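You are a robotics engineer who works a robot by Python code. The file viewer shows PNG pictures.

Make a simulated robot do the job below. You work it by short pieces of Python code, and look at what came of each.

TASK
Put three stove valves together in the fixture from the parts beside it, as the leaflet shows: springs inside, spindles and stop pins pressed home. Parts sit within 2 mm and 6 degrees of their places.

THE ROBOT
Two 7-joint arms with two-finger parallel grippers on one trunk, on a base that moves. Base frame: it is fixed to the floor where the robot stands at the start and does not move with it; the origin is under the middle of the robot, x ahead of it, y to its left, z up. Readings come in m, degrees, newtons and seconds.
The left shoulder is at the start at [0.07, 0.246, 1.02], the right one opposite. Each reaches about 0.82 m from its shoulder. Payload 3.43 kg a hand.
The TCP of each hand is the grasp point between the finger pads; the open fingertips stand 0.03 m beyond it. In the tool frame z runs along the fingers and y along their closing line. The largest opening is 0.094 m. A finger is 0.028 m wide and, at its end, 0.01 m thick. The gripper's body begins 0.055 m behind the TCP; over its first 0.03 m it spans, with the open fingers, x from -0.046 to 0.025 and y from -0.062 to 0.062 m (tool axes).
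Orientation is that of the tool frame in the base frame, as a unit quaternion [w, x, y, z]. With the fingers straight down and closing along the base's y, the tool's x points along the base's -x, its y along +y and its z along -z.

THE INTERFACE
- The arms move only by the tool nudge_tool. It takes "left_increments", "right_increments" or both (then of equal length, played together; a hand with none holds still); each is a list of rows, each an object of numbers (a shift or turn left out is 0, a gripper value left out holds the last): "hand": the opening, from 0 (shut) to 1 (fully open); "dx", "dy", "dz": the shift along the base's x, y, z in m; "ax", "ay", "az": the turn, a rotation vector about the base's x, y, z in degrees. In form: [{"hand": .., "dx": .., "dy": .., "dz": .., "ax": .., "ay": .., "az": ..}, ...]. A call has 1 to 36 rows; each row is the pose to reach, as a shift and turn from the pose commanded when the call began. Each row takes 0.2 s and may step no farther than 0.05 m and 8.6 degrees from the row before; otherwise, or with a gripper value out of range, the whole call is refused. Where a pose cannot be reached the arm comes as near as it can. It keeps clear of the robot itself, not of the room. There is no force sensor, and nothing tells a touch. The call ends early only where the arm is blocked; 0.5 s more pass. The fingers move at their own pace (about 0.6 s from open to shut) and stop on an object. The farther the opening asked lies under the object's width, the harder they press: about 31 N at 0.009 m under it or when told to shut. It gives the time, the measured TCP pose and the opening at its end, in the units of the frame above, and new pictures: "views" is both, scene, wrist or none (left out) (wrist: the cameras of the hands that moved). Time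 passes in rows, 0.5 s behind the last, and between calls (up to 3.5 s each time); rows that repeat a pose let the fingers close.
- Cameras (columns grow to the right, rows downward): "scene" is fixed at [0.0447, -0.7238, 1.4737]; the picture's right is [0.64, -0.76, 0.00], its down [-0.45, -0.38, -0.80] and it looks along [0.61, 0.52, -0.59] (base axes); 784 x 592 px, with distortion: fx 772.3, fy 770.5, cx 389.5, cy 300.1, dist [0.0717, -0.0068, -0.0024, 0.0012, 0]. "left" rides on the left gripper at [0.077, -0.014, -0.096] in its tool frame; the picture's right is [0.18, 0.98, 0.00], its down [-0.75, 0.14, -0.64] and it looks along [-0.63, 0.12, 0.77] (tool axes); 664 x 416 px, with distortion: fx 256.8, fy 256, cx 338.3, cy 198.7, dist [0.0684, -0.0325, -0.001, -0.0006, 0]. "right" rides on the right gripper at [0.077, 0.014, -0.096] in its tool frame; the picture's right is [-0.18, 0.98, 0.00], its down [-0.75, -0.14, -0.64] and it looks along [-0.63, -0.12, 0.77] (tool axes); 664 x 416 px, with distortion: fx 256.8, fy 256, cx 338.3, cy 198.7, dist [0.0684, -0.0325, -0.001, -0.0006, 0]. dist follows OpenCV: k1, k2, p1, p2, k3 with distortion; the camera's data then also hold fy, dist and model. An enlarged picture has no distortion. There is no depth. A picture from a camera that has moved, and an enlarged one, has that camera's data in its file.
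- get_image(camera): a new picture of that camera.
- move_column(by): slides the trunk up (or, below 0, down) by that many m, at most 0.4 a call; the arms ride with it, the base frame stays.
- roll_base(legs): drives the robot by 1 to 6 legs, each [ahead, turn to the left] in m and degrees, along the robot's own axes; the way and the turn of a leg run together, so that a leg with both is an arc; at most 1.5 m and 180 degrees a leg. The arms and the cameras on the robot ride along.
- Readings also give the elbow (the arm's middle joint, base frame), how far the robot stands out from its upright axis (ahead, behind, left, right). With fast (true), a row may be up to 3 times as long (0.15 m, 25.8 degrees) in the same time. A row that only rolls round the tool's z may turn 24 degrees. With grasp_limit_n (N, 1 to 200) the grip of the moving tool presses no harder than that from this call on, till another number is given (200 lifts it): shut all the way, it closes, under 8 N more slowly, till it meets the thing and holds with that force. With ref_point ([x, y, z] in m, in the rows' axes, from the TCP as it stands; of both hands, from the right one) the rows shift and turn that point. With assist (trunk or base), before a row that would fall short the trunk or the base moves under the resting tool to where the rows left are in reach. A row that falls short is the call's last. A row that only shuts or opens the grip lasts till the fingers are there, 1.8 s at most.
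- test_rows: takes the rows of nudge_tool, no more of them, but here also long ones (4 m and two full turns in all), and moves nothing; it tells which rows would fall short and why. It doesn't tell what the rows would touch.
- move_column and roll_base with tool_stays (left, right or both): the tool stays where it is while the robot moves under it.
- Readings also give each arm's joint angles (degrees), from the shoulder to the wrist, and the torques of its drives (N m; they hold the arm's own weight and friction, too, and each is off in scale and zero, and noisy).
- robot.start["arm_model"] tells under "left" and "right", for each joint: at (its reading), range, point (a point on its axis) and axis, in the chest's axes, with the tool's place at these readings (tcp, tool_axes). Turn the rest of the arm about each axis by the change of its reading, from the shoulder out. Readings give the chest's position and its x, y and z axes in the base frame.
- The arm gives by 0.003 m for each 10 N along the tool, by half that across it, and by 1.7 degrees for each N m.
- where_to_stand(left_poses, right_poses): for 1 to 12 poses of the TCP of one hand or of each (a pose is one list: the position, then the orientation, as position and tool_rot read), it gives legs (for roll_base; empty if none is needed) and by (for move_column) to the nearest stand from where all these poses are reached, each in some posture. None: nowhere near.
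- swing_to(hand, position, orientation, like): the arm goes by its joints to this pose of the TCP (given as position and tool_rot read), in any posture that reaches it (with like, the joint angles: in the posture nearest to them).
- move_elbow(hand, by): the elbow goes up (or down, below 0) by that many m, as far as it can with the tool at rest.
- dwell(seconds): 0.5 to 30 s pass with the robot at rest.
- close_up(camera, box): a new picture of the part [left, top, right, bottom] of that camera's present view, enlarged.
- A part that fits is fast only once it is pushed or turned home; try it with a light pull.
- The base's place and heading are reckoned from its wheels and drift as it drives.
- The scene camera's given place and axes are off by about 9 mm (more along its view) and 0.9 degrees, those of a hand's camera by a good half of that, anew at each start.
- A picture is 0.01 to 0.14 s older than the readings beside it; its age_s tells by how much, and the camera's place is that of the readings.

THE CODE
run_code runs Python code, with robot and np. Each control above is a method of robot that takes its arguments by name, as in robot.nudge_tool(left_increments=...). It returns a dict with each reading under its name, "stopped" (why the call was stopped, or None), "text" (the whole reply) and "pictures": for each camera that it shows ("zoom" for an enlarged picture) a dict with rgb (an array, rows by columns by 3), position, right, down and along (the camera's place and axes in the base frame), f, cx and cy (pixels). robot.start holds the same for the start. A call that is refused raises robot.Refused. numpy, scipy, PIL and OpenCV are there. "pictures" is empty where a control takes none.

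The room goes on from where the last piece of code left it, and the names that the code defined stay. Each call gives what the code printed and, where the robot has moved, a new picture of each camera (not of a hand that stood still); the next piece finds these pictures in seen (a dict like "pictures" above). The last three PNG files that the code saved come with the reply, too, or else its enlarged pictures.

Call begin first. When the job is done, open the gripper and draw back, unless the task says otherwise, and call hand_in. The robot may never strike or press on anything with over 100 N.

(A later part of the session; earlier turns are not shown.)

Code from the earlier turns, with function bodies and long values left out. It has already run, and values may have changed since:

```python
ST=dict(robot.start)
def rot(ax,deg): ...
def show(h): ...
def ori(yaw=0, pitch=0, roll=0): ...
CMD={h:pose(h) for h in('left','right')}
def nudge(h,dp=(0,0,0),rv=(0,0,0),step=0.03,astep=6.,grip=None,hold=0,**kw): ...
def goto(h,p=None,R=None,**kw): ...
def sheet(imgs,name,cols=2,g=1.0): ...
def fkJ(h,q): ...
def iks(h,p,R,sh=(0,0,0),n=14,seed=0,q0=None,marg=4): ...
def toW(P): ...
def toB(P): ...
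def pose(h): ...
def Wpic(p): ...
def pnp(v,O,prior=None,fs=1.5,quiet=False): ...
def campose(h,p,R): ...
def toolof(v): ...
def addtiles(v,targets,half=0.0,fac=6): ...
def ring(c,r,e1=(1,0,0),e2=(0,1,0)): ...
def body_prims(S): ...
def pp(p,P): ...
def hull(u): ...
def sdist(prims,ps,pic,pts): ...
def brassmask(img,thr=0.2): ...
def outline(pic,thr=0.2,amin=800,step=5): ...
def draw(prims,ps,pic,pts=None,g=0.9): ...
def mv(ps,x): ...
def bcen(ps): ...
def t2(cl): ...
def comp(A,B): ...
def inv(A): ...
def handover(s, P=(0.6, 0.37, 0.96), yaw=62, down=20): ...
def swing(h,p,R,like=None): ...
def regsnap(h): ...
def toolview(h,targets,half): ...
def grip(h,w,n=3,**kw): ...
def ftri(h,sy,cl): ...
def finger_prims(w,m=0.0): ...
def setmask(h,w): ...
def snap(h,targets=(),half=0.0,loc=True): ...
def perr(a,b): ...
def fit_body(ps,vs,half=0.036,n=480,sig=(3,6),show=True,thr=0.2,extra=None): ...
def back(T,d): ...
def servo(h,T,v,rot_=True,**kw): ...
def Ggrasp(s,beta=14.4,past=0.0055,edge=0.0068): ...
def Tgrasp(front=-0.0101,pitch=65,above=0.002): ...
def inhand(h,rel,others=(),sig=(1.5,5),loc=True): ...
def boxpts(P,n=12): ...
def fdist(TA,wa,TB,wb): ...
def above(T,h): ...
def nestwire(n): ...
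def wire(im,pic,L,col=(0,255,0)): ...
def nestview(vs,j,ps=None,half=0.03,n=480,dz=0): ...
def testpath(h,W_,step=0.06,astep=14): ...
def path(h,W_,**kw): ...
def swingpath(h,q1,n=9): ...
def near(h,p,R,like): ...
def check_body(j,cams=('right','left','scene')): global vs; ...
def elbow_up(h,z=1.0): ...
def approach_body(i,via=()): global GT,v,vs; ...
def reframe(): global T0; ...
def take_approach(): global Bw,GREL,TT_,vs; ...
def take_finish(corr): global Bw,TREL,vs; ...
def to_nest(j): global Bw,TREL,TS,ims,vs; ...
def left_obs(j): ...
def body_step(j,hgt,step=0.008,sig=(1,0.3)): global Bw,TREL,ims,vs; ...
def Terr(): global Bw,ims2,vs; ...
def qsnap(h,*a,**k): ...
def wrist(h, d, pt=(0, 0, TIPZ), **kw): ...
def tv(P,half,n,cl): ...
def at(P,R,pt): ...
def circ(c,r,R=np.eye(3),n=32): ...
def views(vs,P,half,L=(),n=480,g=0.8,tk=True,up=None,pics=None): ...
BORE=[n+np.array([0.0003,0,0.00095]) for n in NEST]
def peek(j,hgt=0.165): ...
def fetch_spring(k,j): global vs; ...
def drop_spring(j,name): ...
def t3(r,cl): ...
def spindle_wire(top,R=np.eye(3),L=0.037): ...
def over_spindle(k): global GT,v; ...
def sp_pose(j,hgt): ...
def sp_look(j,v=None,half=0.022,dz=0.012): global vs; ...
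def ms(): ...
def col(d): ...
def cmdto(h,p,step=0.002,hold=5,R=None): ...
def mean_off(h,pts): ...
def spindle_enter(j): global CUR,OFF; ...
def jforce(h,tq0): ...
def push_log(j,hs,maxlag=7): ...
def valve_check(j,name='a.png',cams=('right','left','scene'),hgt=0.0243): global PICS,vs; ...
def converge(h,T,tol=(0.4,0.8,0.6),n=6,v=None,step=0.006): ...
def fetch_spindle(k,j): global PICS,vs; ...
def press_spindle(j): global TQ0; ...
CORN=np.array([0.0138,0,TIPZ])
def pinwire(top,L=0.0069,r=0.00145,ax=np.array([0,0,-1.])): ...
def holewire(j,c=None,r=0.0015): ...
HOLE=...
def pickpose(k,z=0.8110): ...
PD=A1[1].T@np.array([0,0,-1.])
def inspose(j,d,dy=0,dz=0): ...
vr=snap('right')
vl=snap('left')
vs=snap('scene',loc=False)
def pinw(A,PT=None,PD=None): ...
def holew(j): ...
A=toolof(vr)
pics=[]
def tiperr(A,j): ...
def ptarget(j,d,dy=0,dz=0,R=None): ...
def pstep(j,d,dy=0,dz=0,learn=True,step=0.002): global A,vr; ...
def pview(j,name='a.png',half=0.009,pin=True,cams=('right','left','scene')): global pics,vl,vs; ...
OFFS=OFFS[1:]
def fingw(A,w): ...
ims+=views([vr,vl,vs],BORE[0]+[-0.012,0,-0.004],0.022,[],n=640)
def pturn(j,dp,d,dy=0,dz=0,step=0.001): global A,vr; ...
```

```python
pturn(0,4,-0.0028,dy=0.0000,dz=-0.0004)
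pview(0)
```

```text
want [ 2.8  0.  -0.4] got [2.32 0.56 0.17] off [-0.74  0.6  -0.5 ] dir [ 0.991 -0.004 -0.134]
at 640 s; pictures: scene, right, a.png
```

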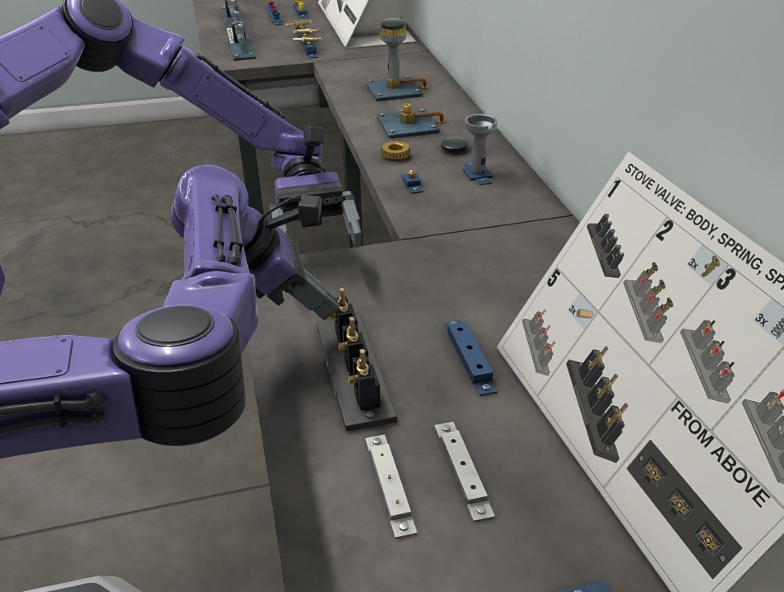

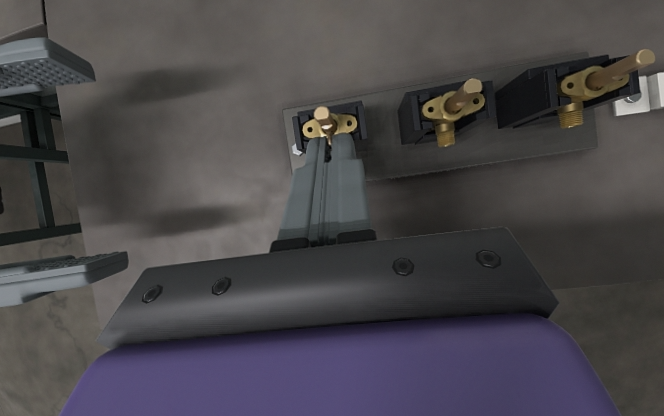

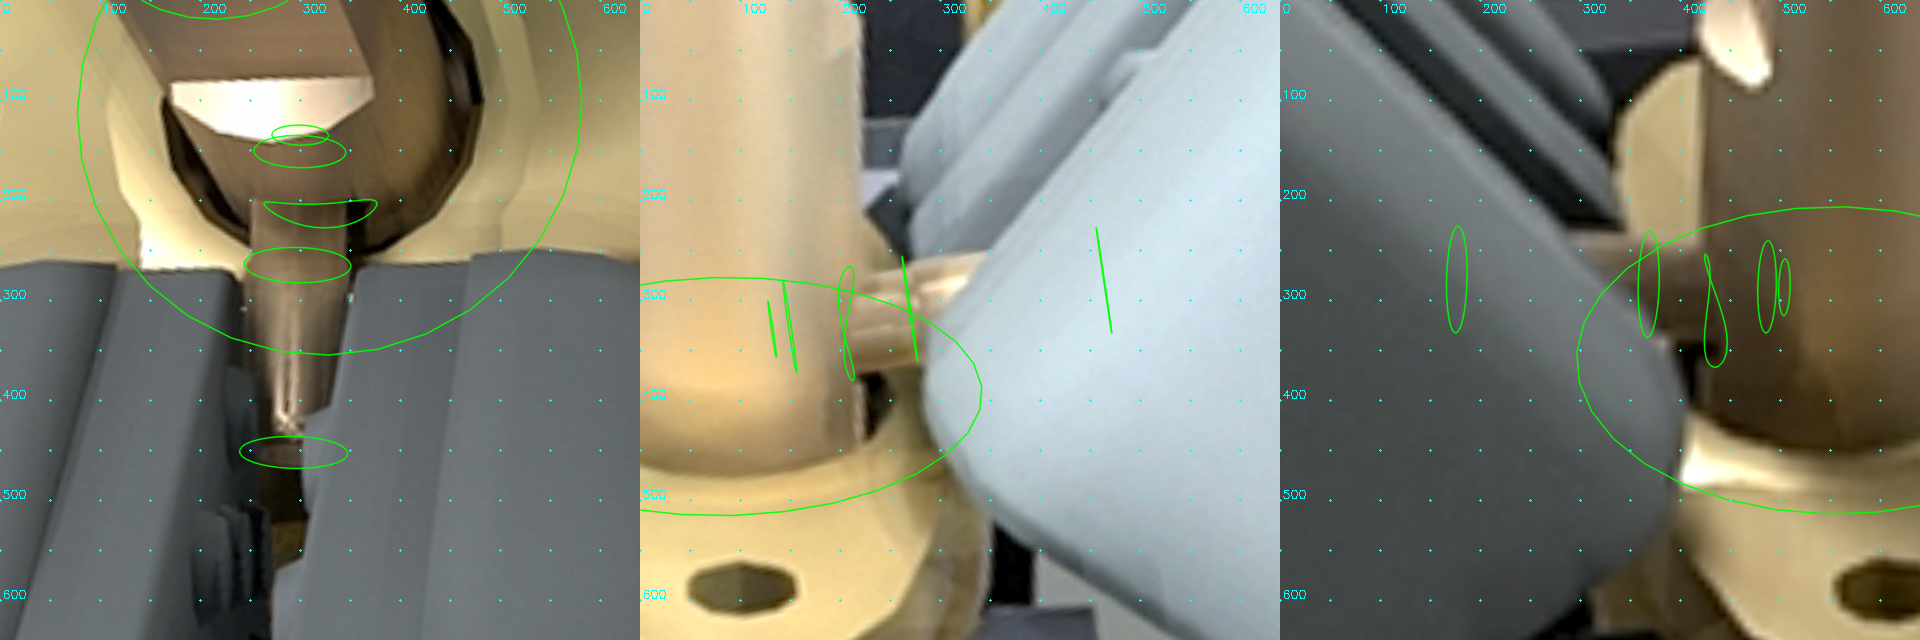

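```python
pturn(0,2,-0.0032,dy=-0.0001,dz=-0.0005)
pview(0,'b.png')
print(grip('right',0.008,n=4))
vr=qsnap('right');A=toolof(vr);print(tiperr(A,0))
pview(0)
```

```text
want [ 3.2 -0.1 -0.5] got [ 2.53  0.74 -0.54] off [-0.74  0.75 -0.73] dir [ 0.984 -0.003 -0.176]
0.0074
[3.3376 0.3834 0.0353]
at 643 s; pictures: scene, right, b.png, a.png
```

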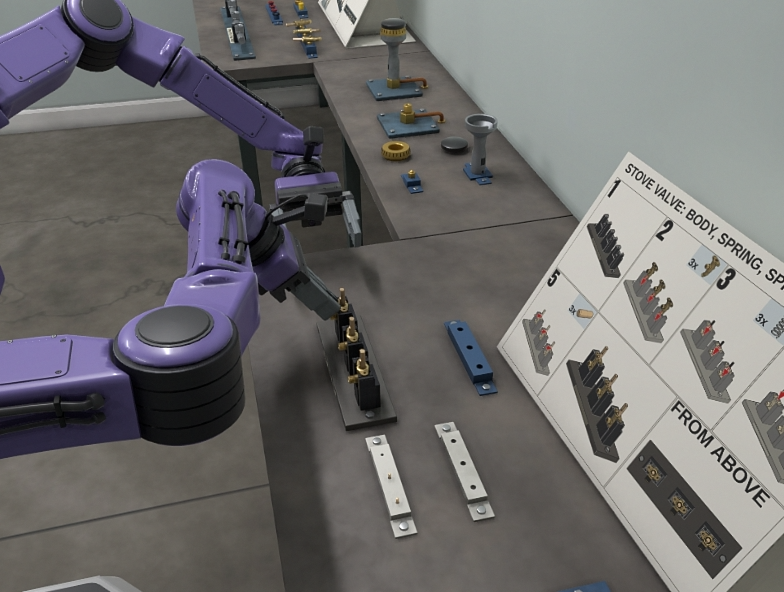

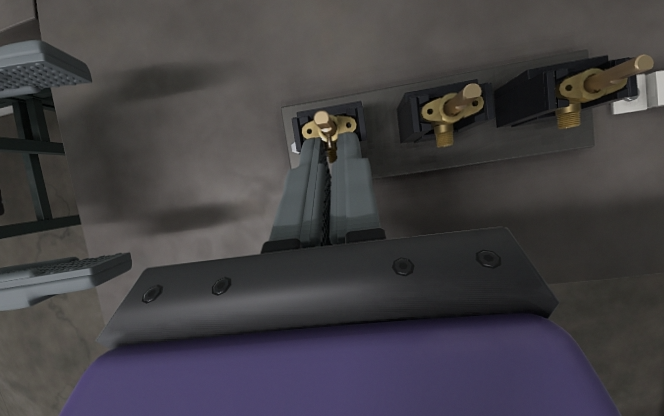

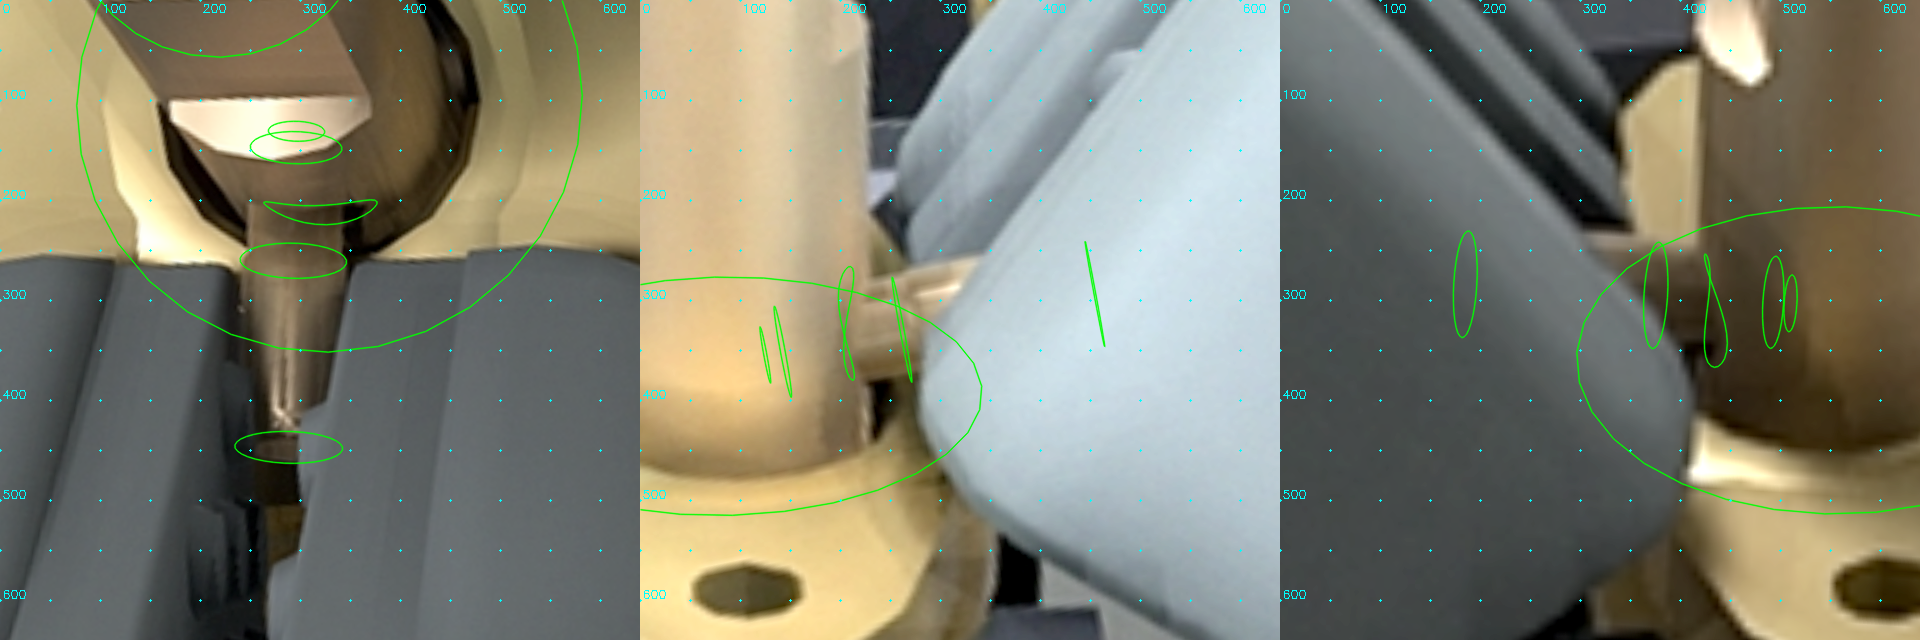

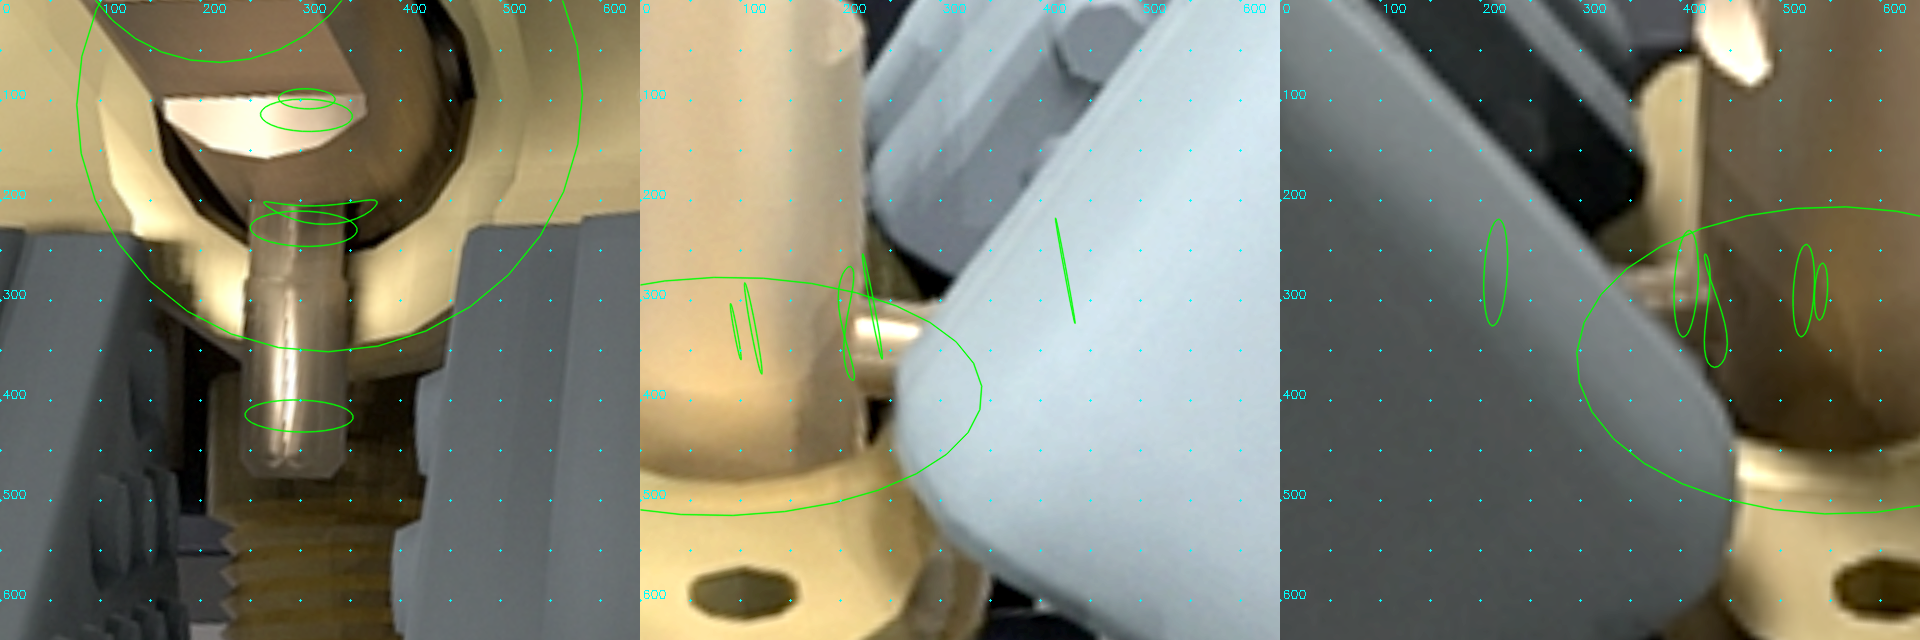

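```python
CC=np.array([0.014,0,0.030]);RQ=ori(0,20,180)
grip('right',0.013,n=3)
nudge('right',(-0.006,0,0.010),step=0.003)
Tq=at(HOLE[0]+[-0.0135,0.0003,-0.0005],RQ,CC)
ok=path('right',[(Tq[0]+[-0.004,0,0.010],RQ)],grip=0.0,hold=3);assert ok
ok=path('right',[(Tq[0]+[-0.002,0,0.001],RQ)],step=0.004,hold=5);show('right')
vr=qsnap('right');A=toolof(vr);OFFS=[A[0]-CMD['right'][0]]
def cerr(A,j): return (A[0]+A[1]@CC-HOLE[j])*1000
print(cerr(A,0),OFFS[0]*1000)
def qview(j,name='a.png',half=0.014,dx=-0.005,w=True):
    global vl,vs,pics
    vl=qsnap('left');vs=snap('scene',loc=False);pics=[]
    ims=views([vr,vl,vs],HOLE[j]+[dx,0,0],half,(fingw(A,0.0)+holew(j)) if w else [],n=640,pics=pics)
    sheet(ims,name,3)
qview(0)
```

```text
right p [0.5439 0.2753 0.8869] x [ 0.941 -0.001  0.338] y [-0.    -1.    -0.003] z [ 0.338  0.003 -0.941] w 0.0001 q [86.0, 5.1, 91.4, 88.0, 32.5, 106.5, 48.3]
[-15.3476   0.7288  -0.1127] [ 0.2473  0.3211 -0.5184]
at 648 s; pictures: scene, right, a.png
```

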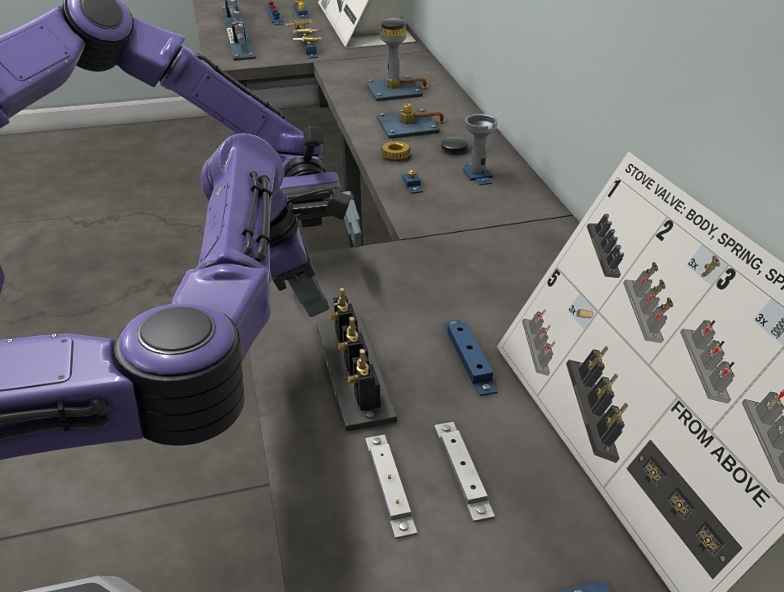

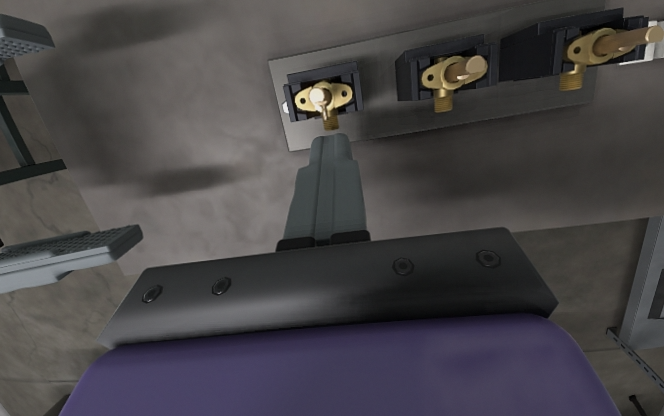

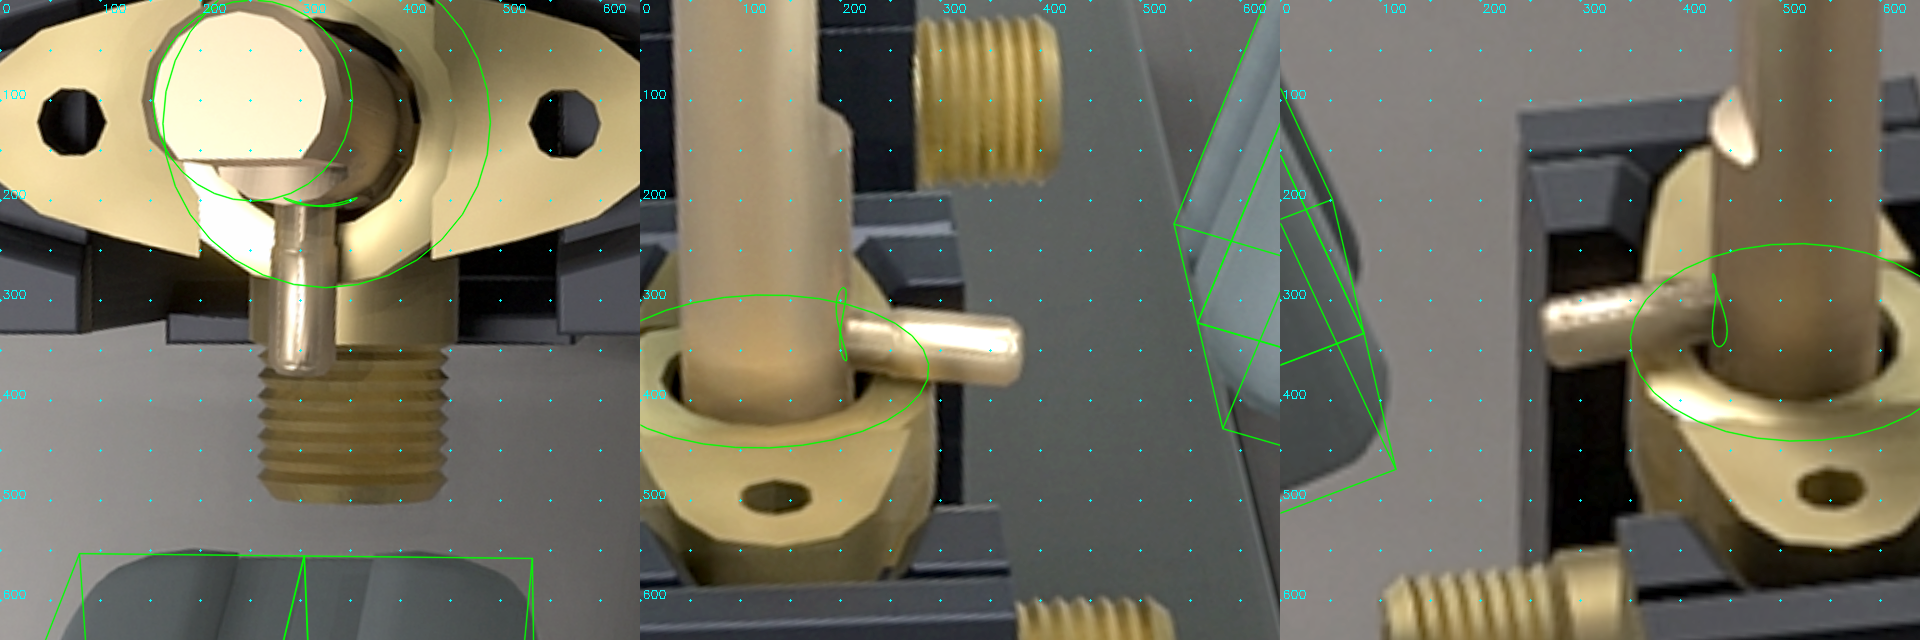

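```python
def qstep(j,d,dy=0,dz=0,learn=False,step=0.001,hold=5):
    global A,vr
    cmdto('right',HOLE[j]+np.array([-d,dy,dz])-A[1]@CC-np.mean(OFFS[-7:],0),step=step,hold=hold)
    vr=qsnap('right');A=toolof(vr);o=A[0]-CMD['right'][0]
    print('want',np.array([-d,dy,dz])*1000,'got',cerr(A,j).round(2),'lag',((o-np.mean(OFFS[-7:],0))*1000).round(2))
    if learn: OFFS.append(o)
for d in(0.013,0.011,0.009): qstep(0,d,0.0005,-0.0009,True)
TQ0=np.array(ST['right_joint torques'])
qstep(0,0.0056,0.0005,-0.0006)
qview(0,half=0.011,dx=-0.003)
```

```text
want [-13.    0.5  -0.9] got [-13.08   0.76  -0.55] lag [-0.11  0.25  0.32]
want [-11.    0.5  -0.9] got [-10.83   0.55  -1.7 ] lag [ 0.18  0.06 -0.78]
want [-9.   0.5 -0.9] got [-9.3   0.67 -0.94] lag [-0.29  0.18 -0.02]
want [-5.6  0.5 -0.6] got [-6.03  0.3  -0.4 ] lag [-0.43 -0.2   0.2 ]
at 655 s; pictures: scene, right, a.png
```

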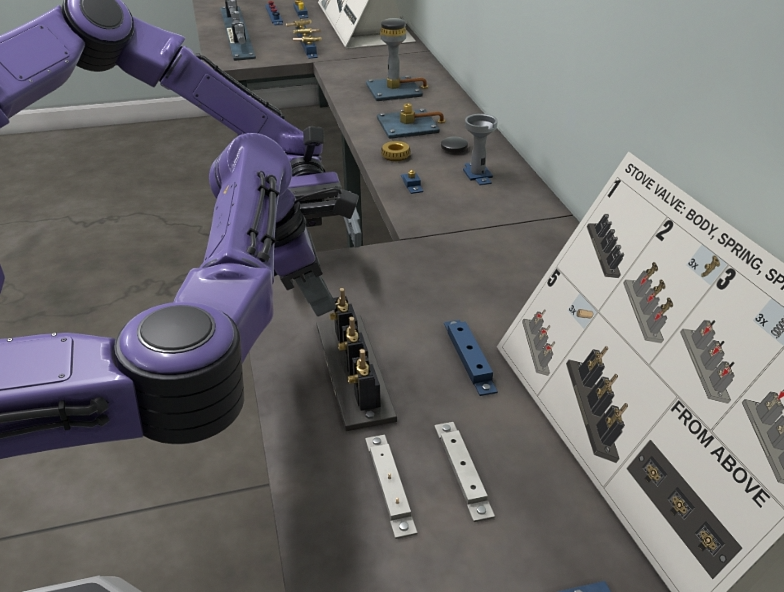

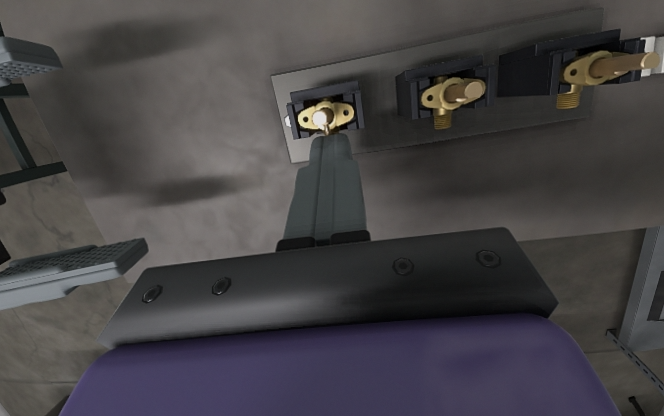

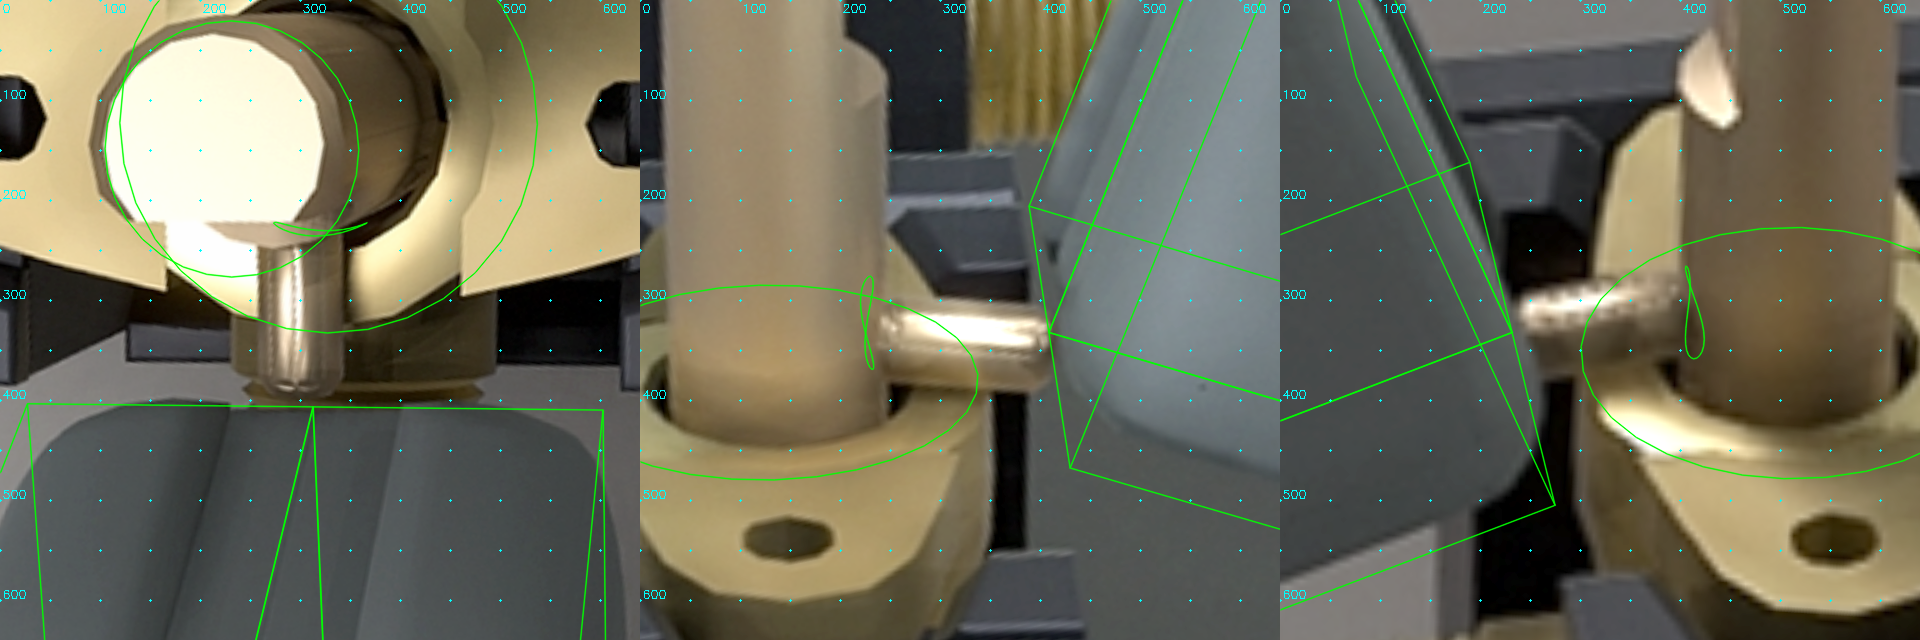

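```python
qstep(0,0.0030,0.0005,-0.0003)
try: print(jforce('right',TQ0))
except Exception as e: print(e)
qview(0,half=0.011,dx=-0.002)
```

```text
want [-3.   0.5 -0.3] got [-3.42 -0.06 -0.48] lag [-0.37 -0.57 -0.13]
[ 0.5128 -3.1634  1.3804]
at 657 s; pictures: scene, a.png
```

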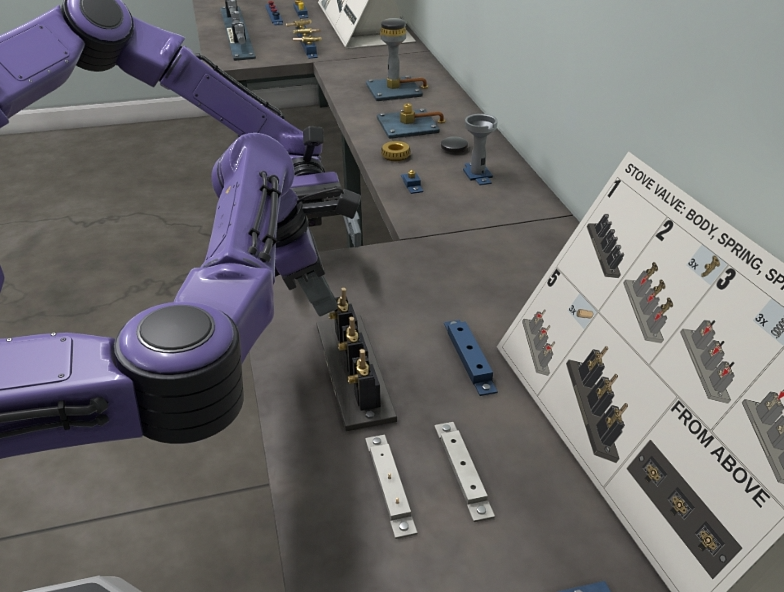

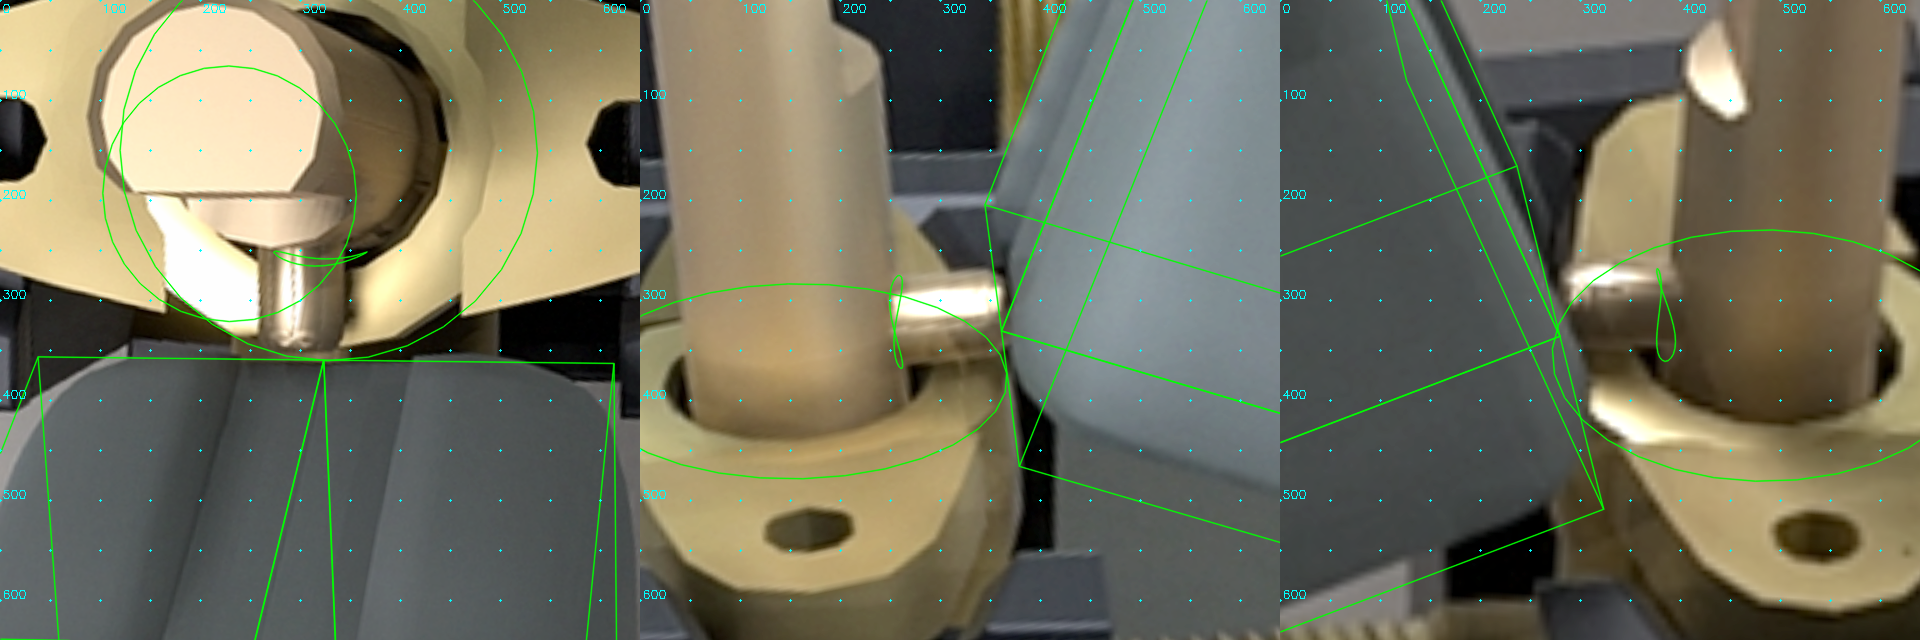

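```python
ims=views([vl,vs],BORE[0]+[0,0,-0.003],0.035,[],n=800)
sheet(ims,'a.png',2)
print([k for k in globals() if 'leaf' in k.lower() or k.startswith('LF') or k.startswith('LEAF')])
import os;print([f for f in os.listdir('.') if not f.endswith('_zoom.png') and not f[0].isdigit()][:80])
```

```text
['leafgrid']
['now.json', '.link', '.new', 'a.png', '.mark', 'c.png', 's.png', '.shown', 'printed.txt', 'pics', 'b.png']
at 657 s; pictures: a.png
```

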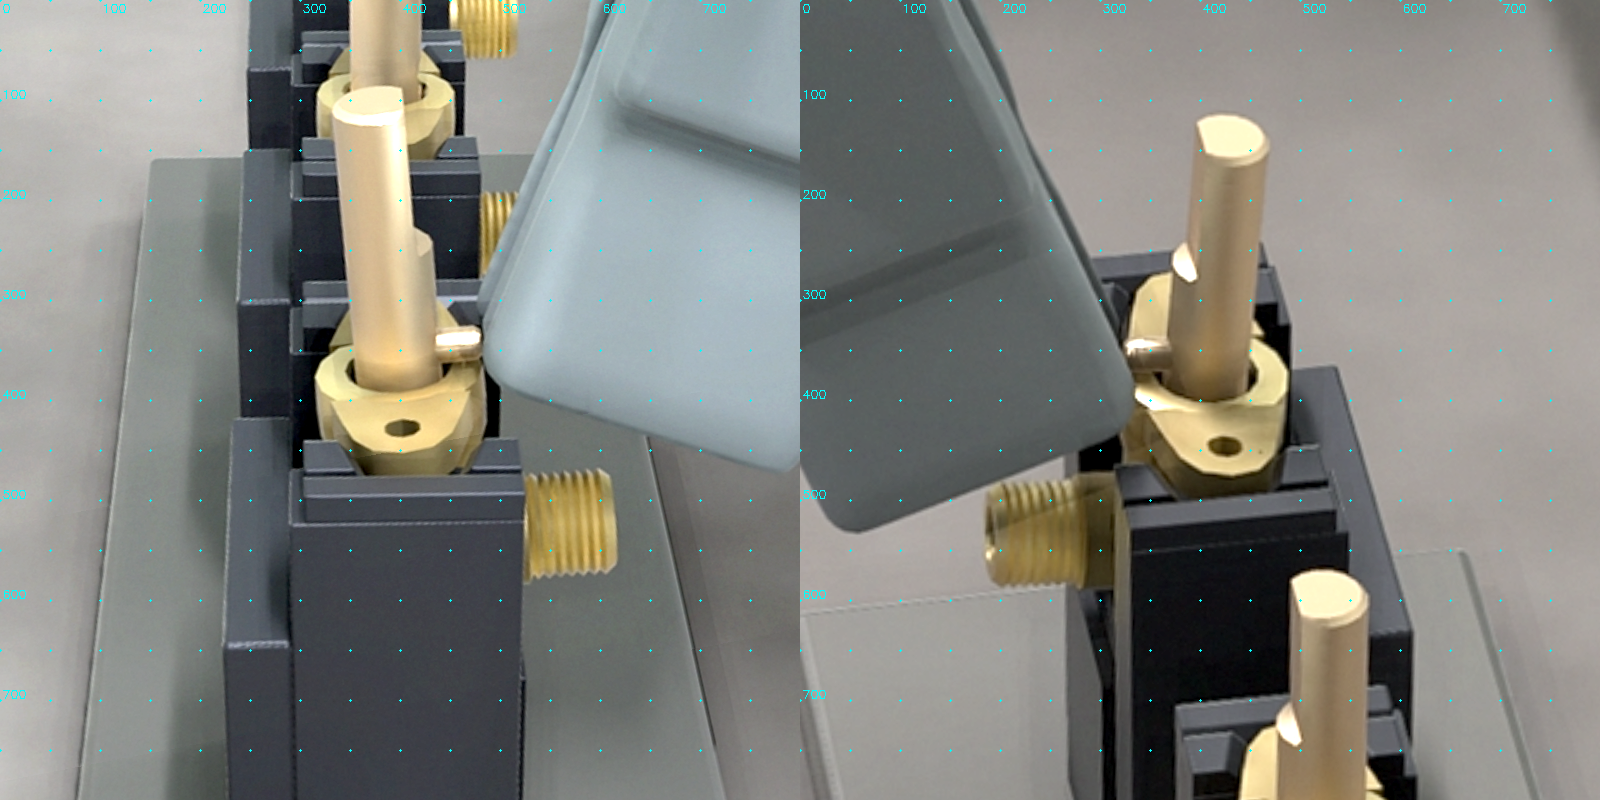

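```python
ims=[]
for box in([620,440,750,538],[560,340,690,438],[510,290,640,388]):
    r=robot.close_up(camera='scene',box=box);ims.append(r['pictures']['zoom']['rgb'])
print(ims[0].shape)
sheet(ims,'a.png',2)
```

```text
(591, 784, 3)
at 657 s; pictures: a.png
```

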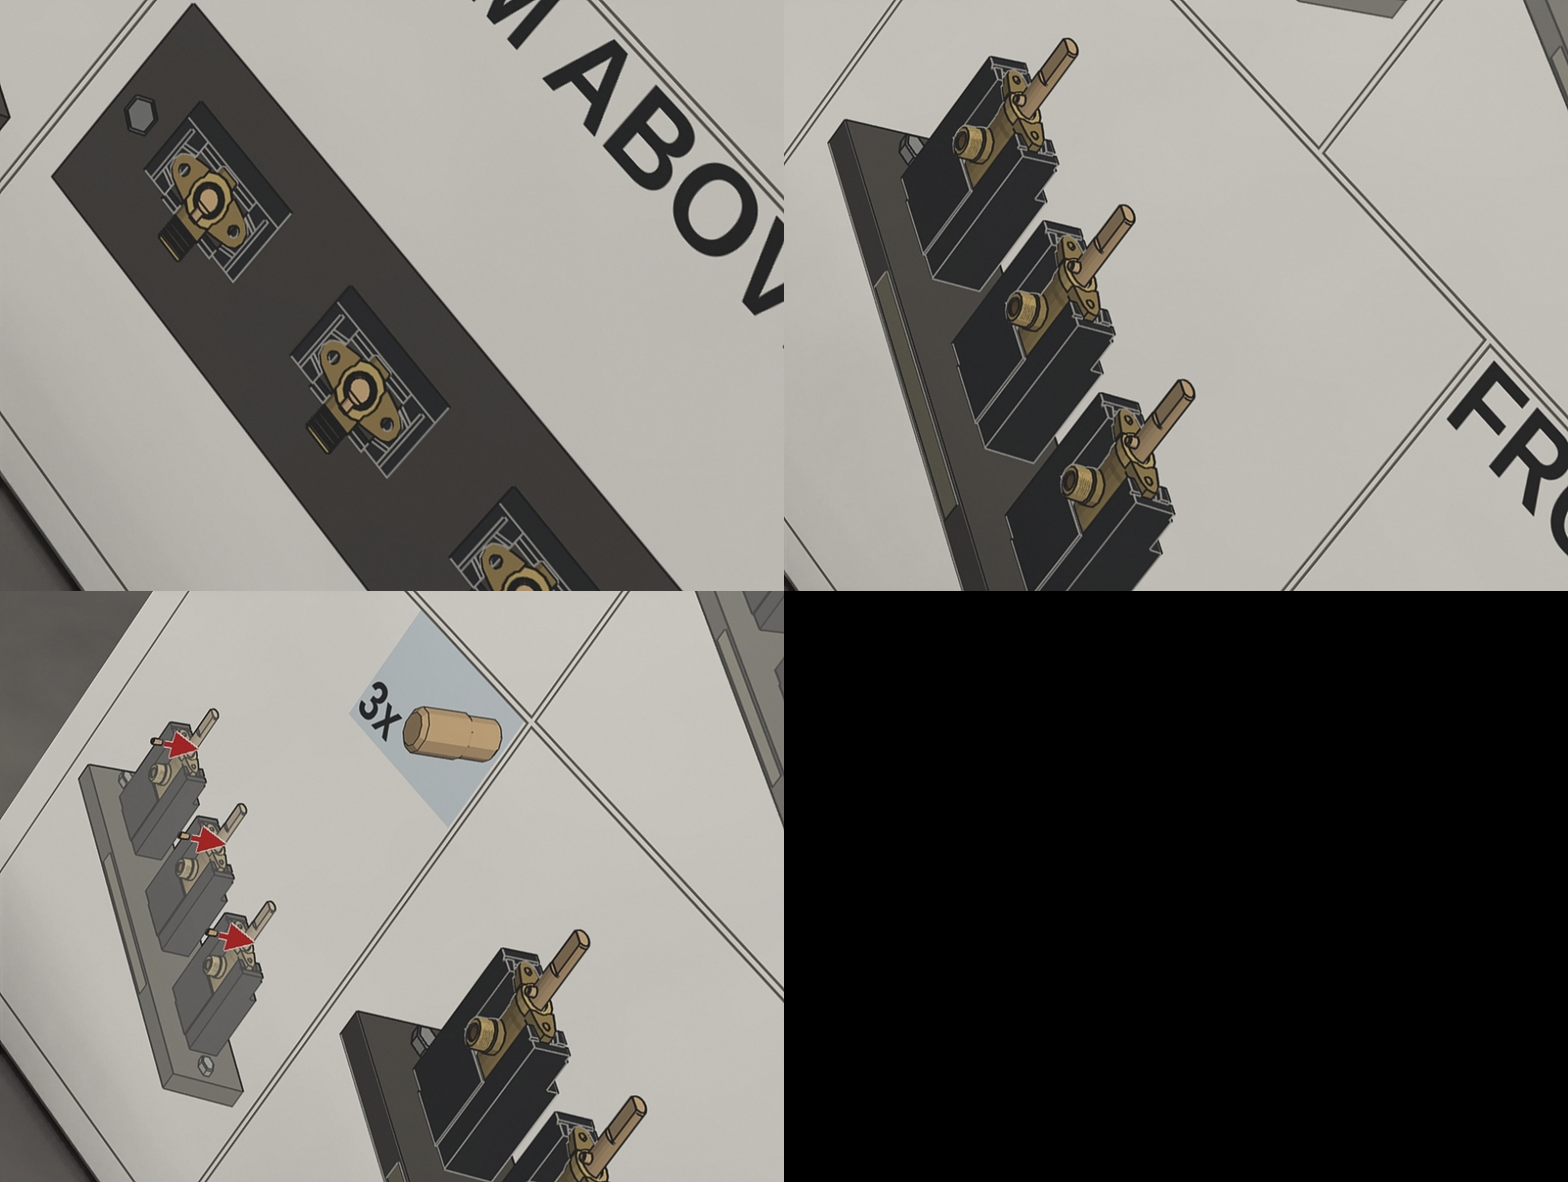

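```python
def q2(j,name='a.png'):
    global vl,vs,pics
    vl=qsnap('left');vs=snap('scene',loc=False);pics=[]
    ims=views([vr,vl,vs],HOLE[j]+[-0.001,0,0],0.009,[],n=640,pics=pics)+views([vr,vl,vs],BORE[j]+[0,0,-0.003],0.033,[],n=640)
    sheet(ims,name,3)
qstep(0,0.0010,0.0005,-0.0003);print(jforce('right',TQ0))
q2(0)
```

```text
want [-1.   0.5 -0.3] got [-3.32  0.78 -0.11] lag [-2.27  0.28  0.24]
[ 3.7539 -1.985   0.8709]
at 659 s; pictures: scene, a.png
```

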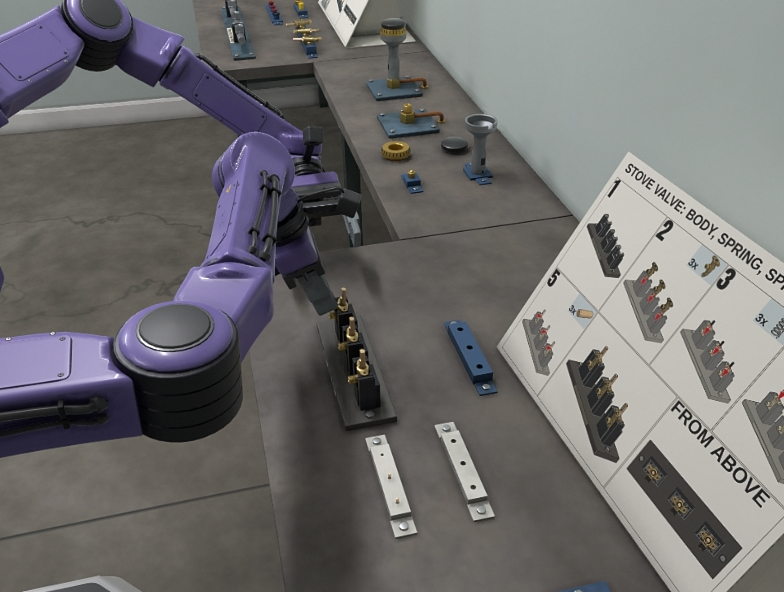

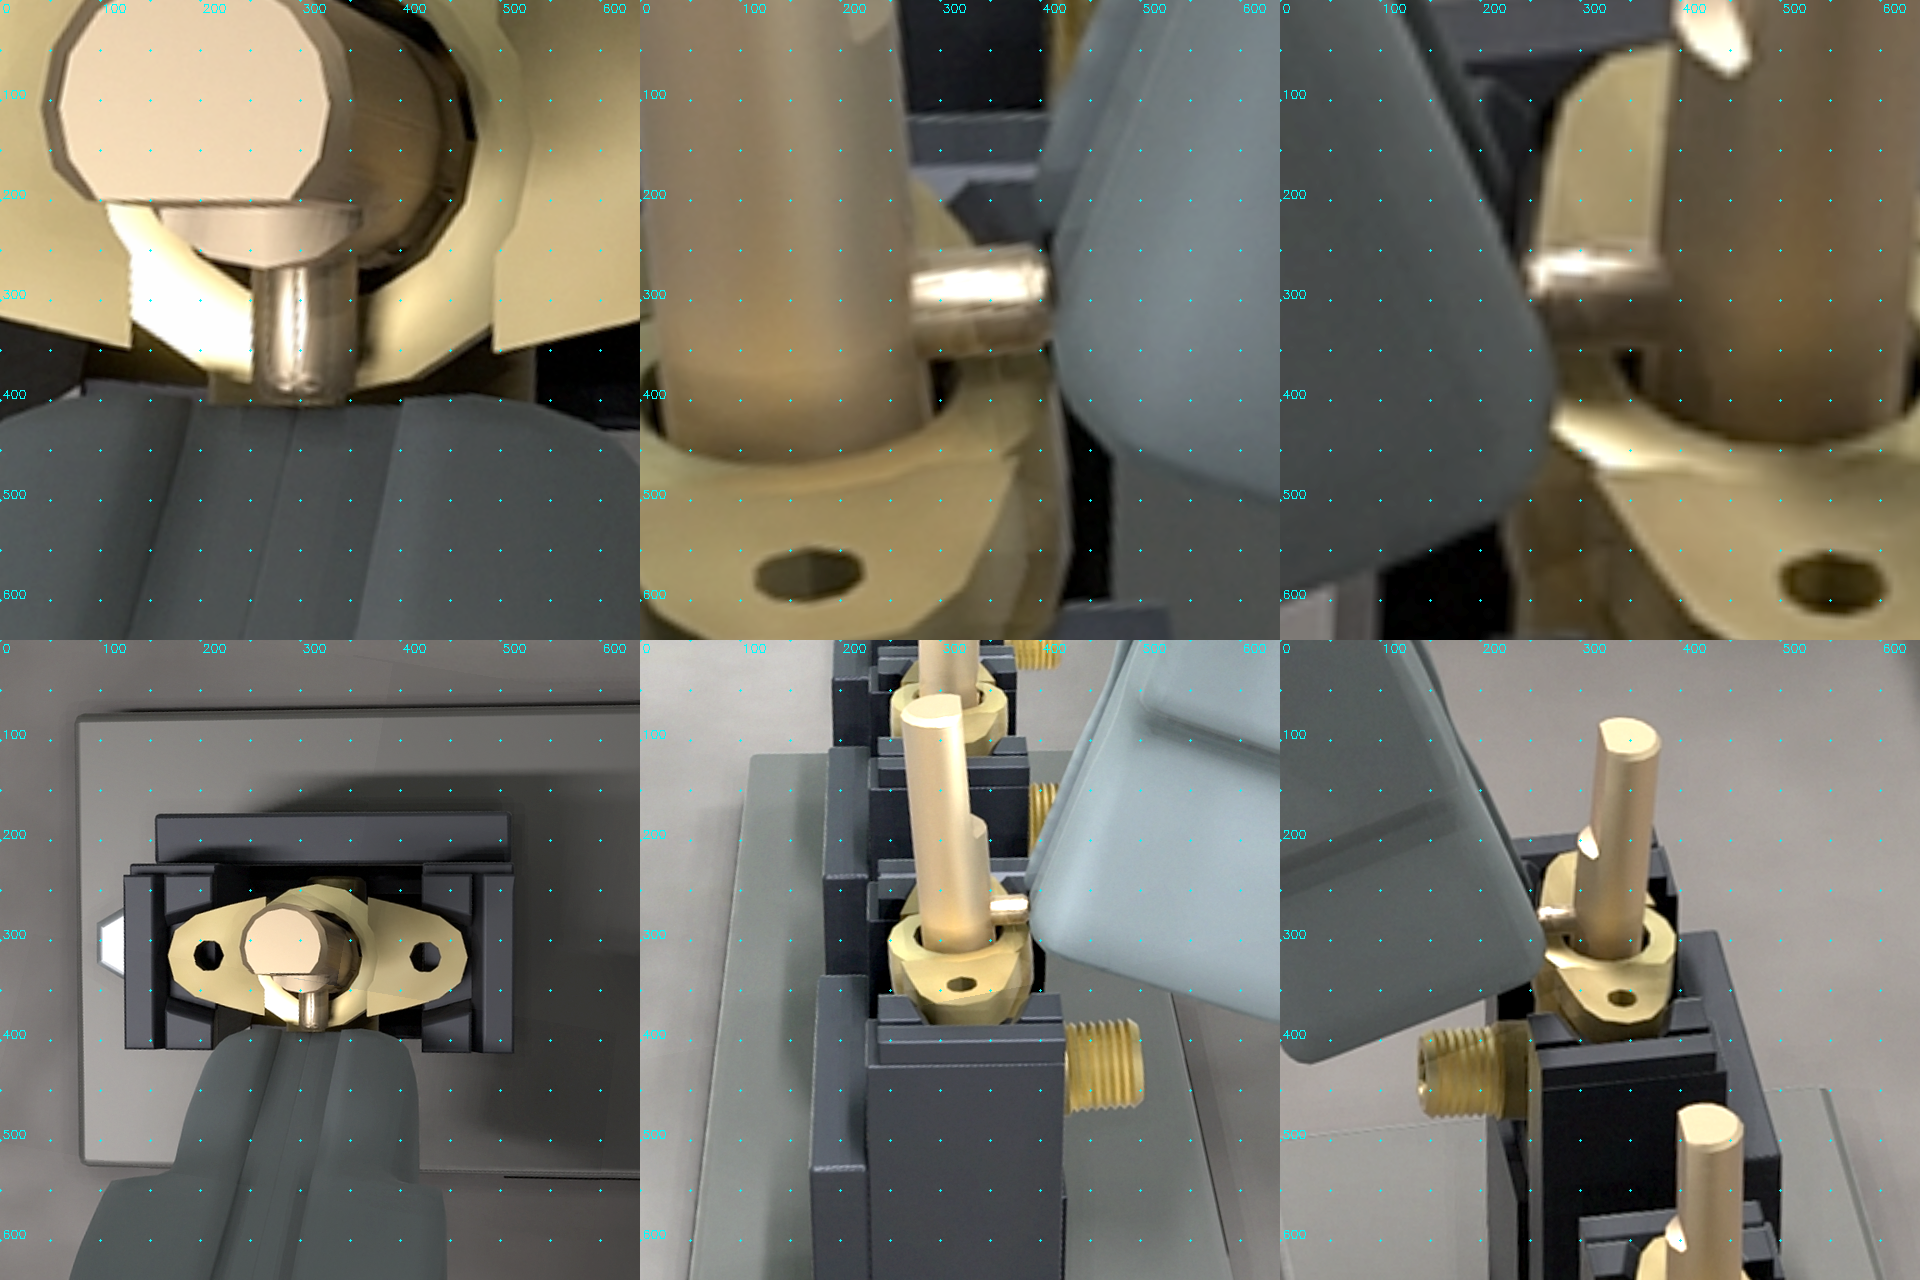

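```python
def side(j):
    global vl
    vl=qsnap('left');return views([vl],HOLE[j]+[-0.001,0,0],0.007,[],n=560)[0]
ims=[side(0)]
for d in(-0.001,-0.003):
    qstep(0,d,0.0005,-0.0003);print(jforce('right',TQ0));ims.append(side(0))
sheet(ims,'a.png',3)
```

```text
want [ 1.   0.5 -0.3] got [-3.15  0.29  0.04] lag [-4.12 -0.2   0.37]
[ 7.5738 -1.3868  0.9511]
   right off command by [-5.0123  0.9279  0.1937] [0.0406 0.5929 0.2307]
want [ 3.   0.5 -0.3] got [-2.93  1.18  0.94] lag [-5.88  0.66  1.3 ]
[11.1106 -2.2063  0.7558]
at 662 s; pictures: scene, a.png
```

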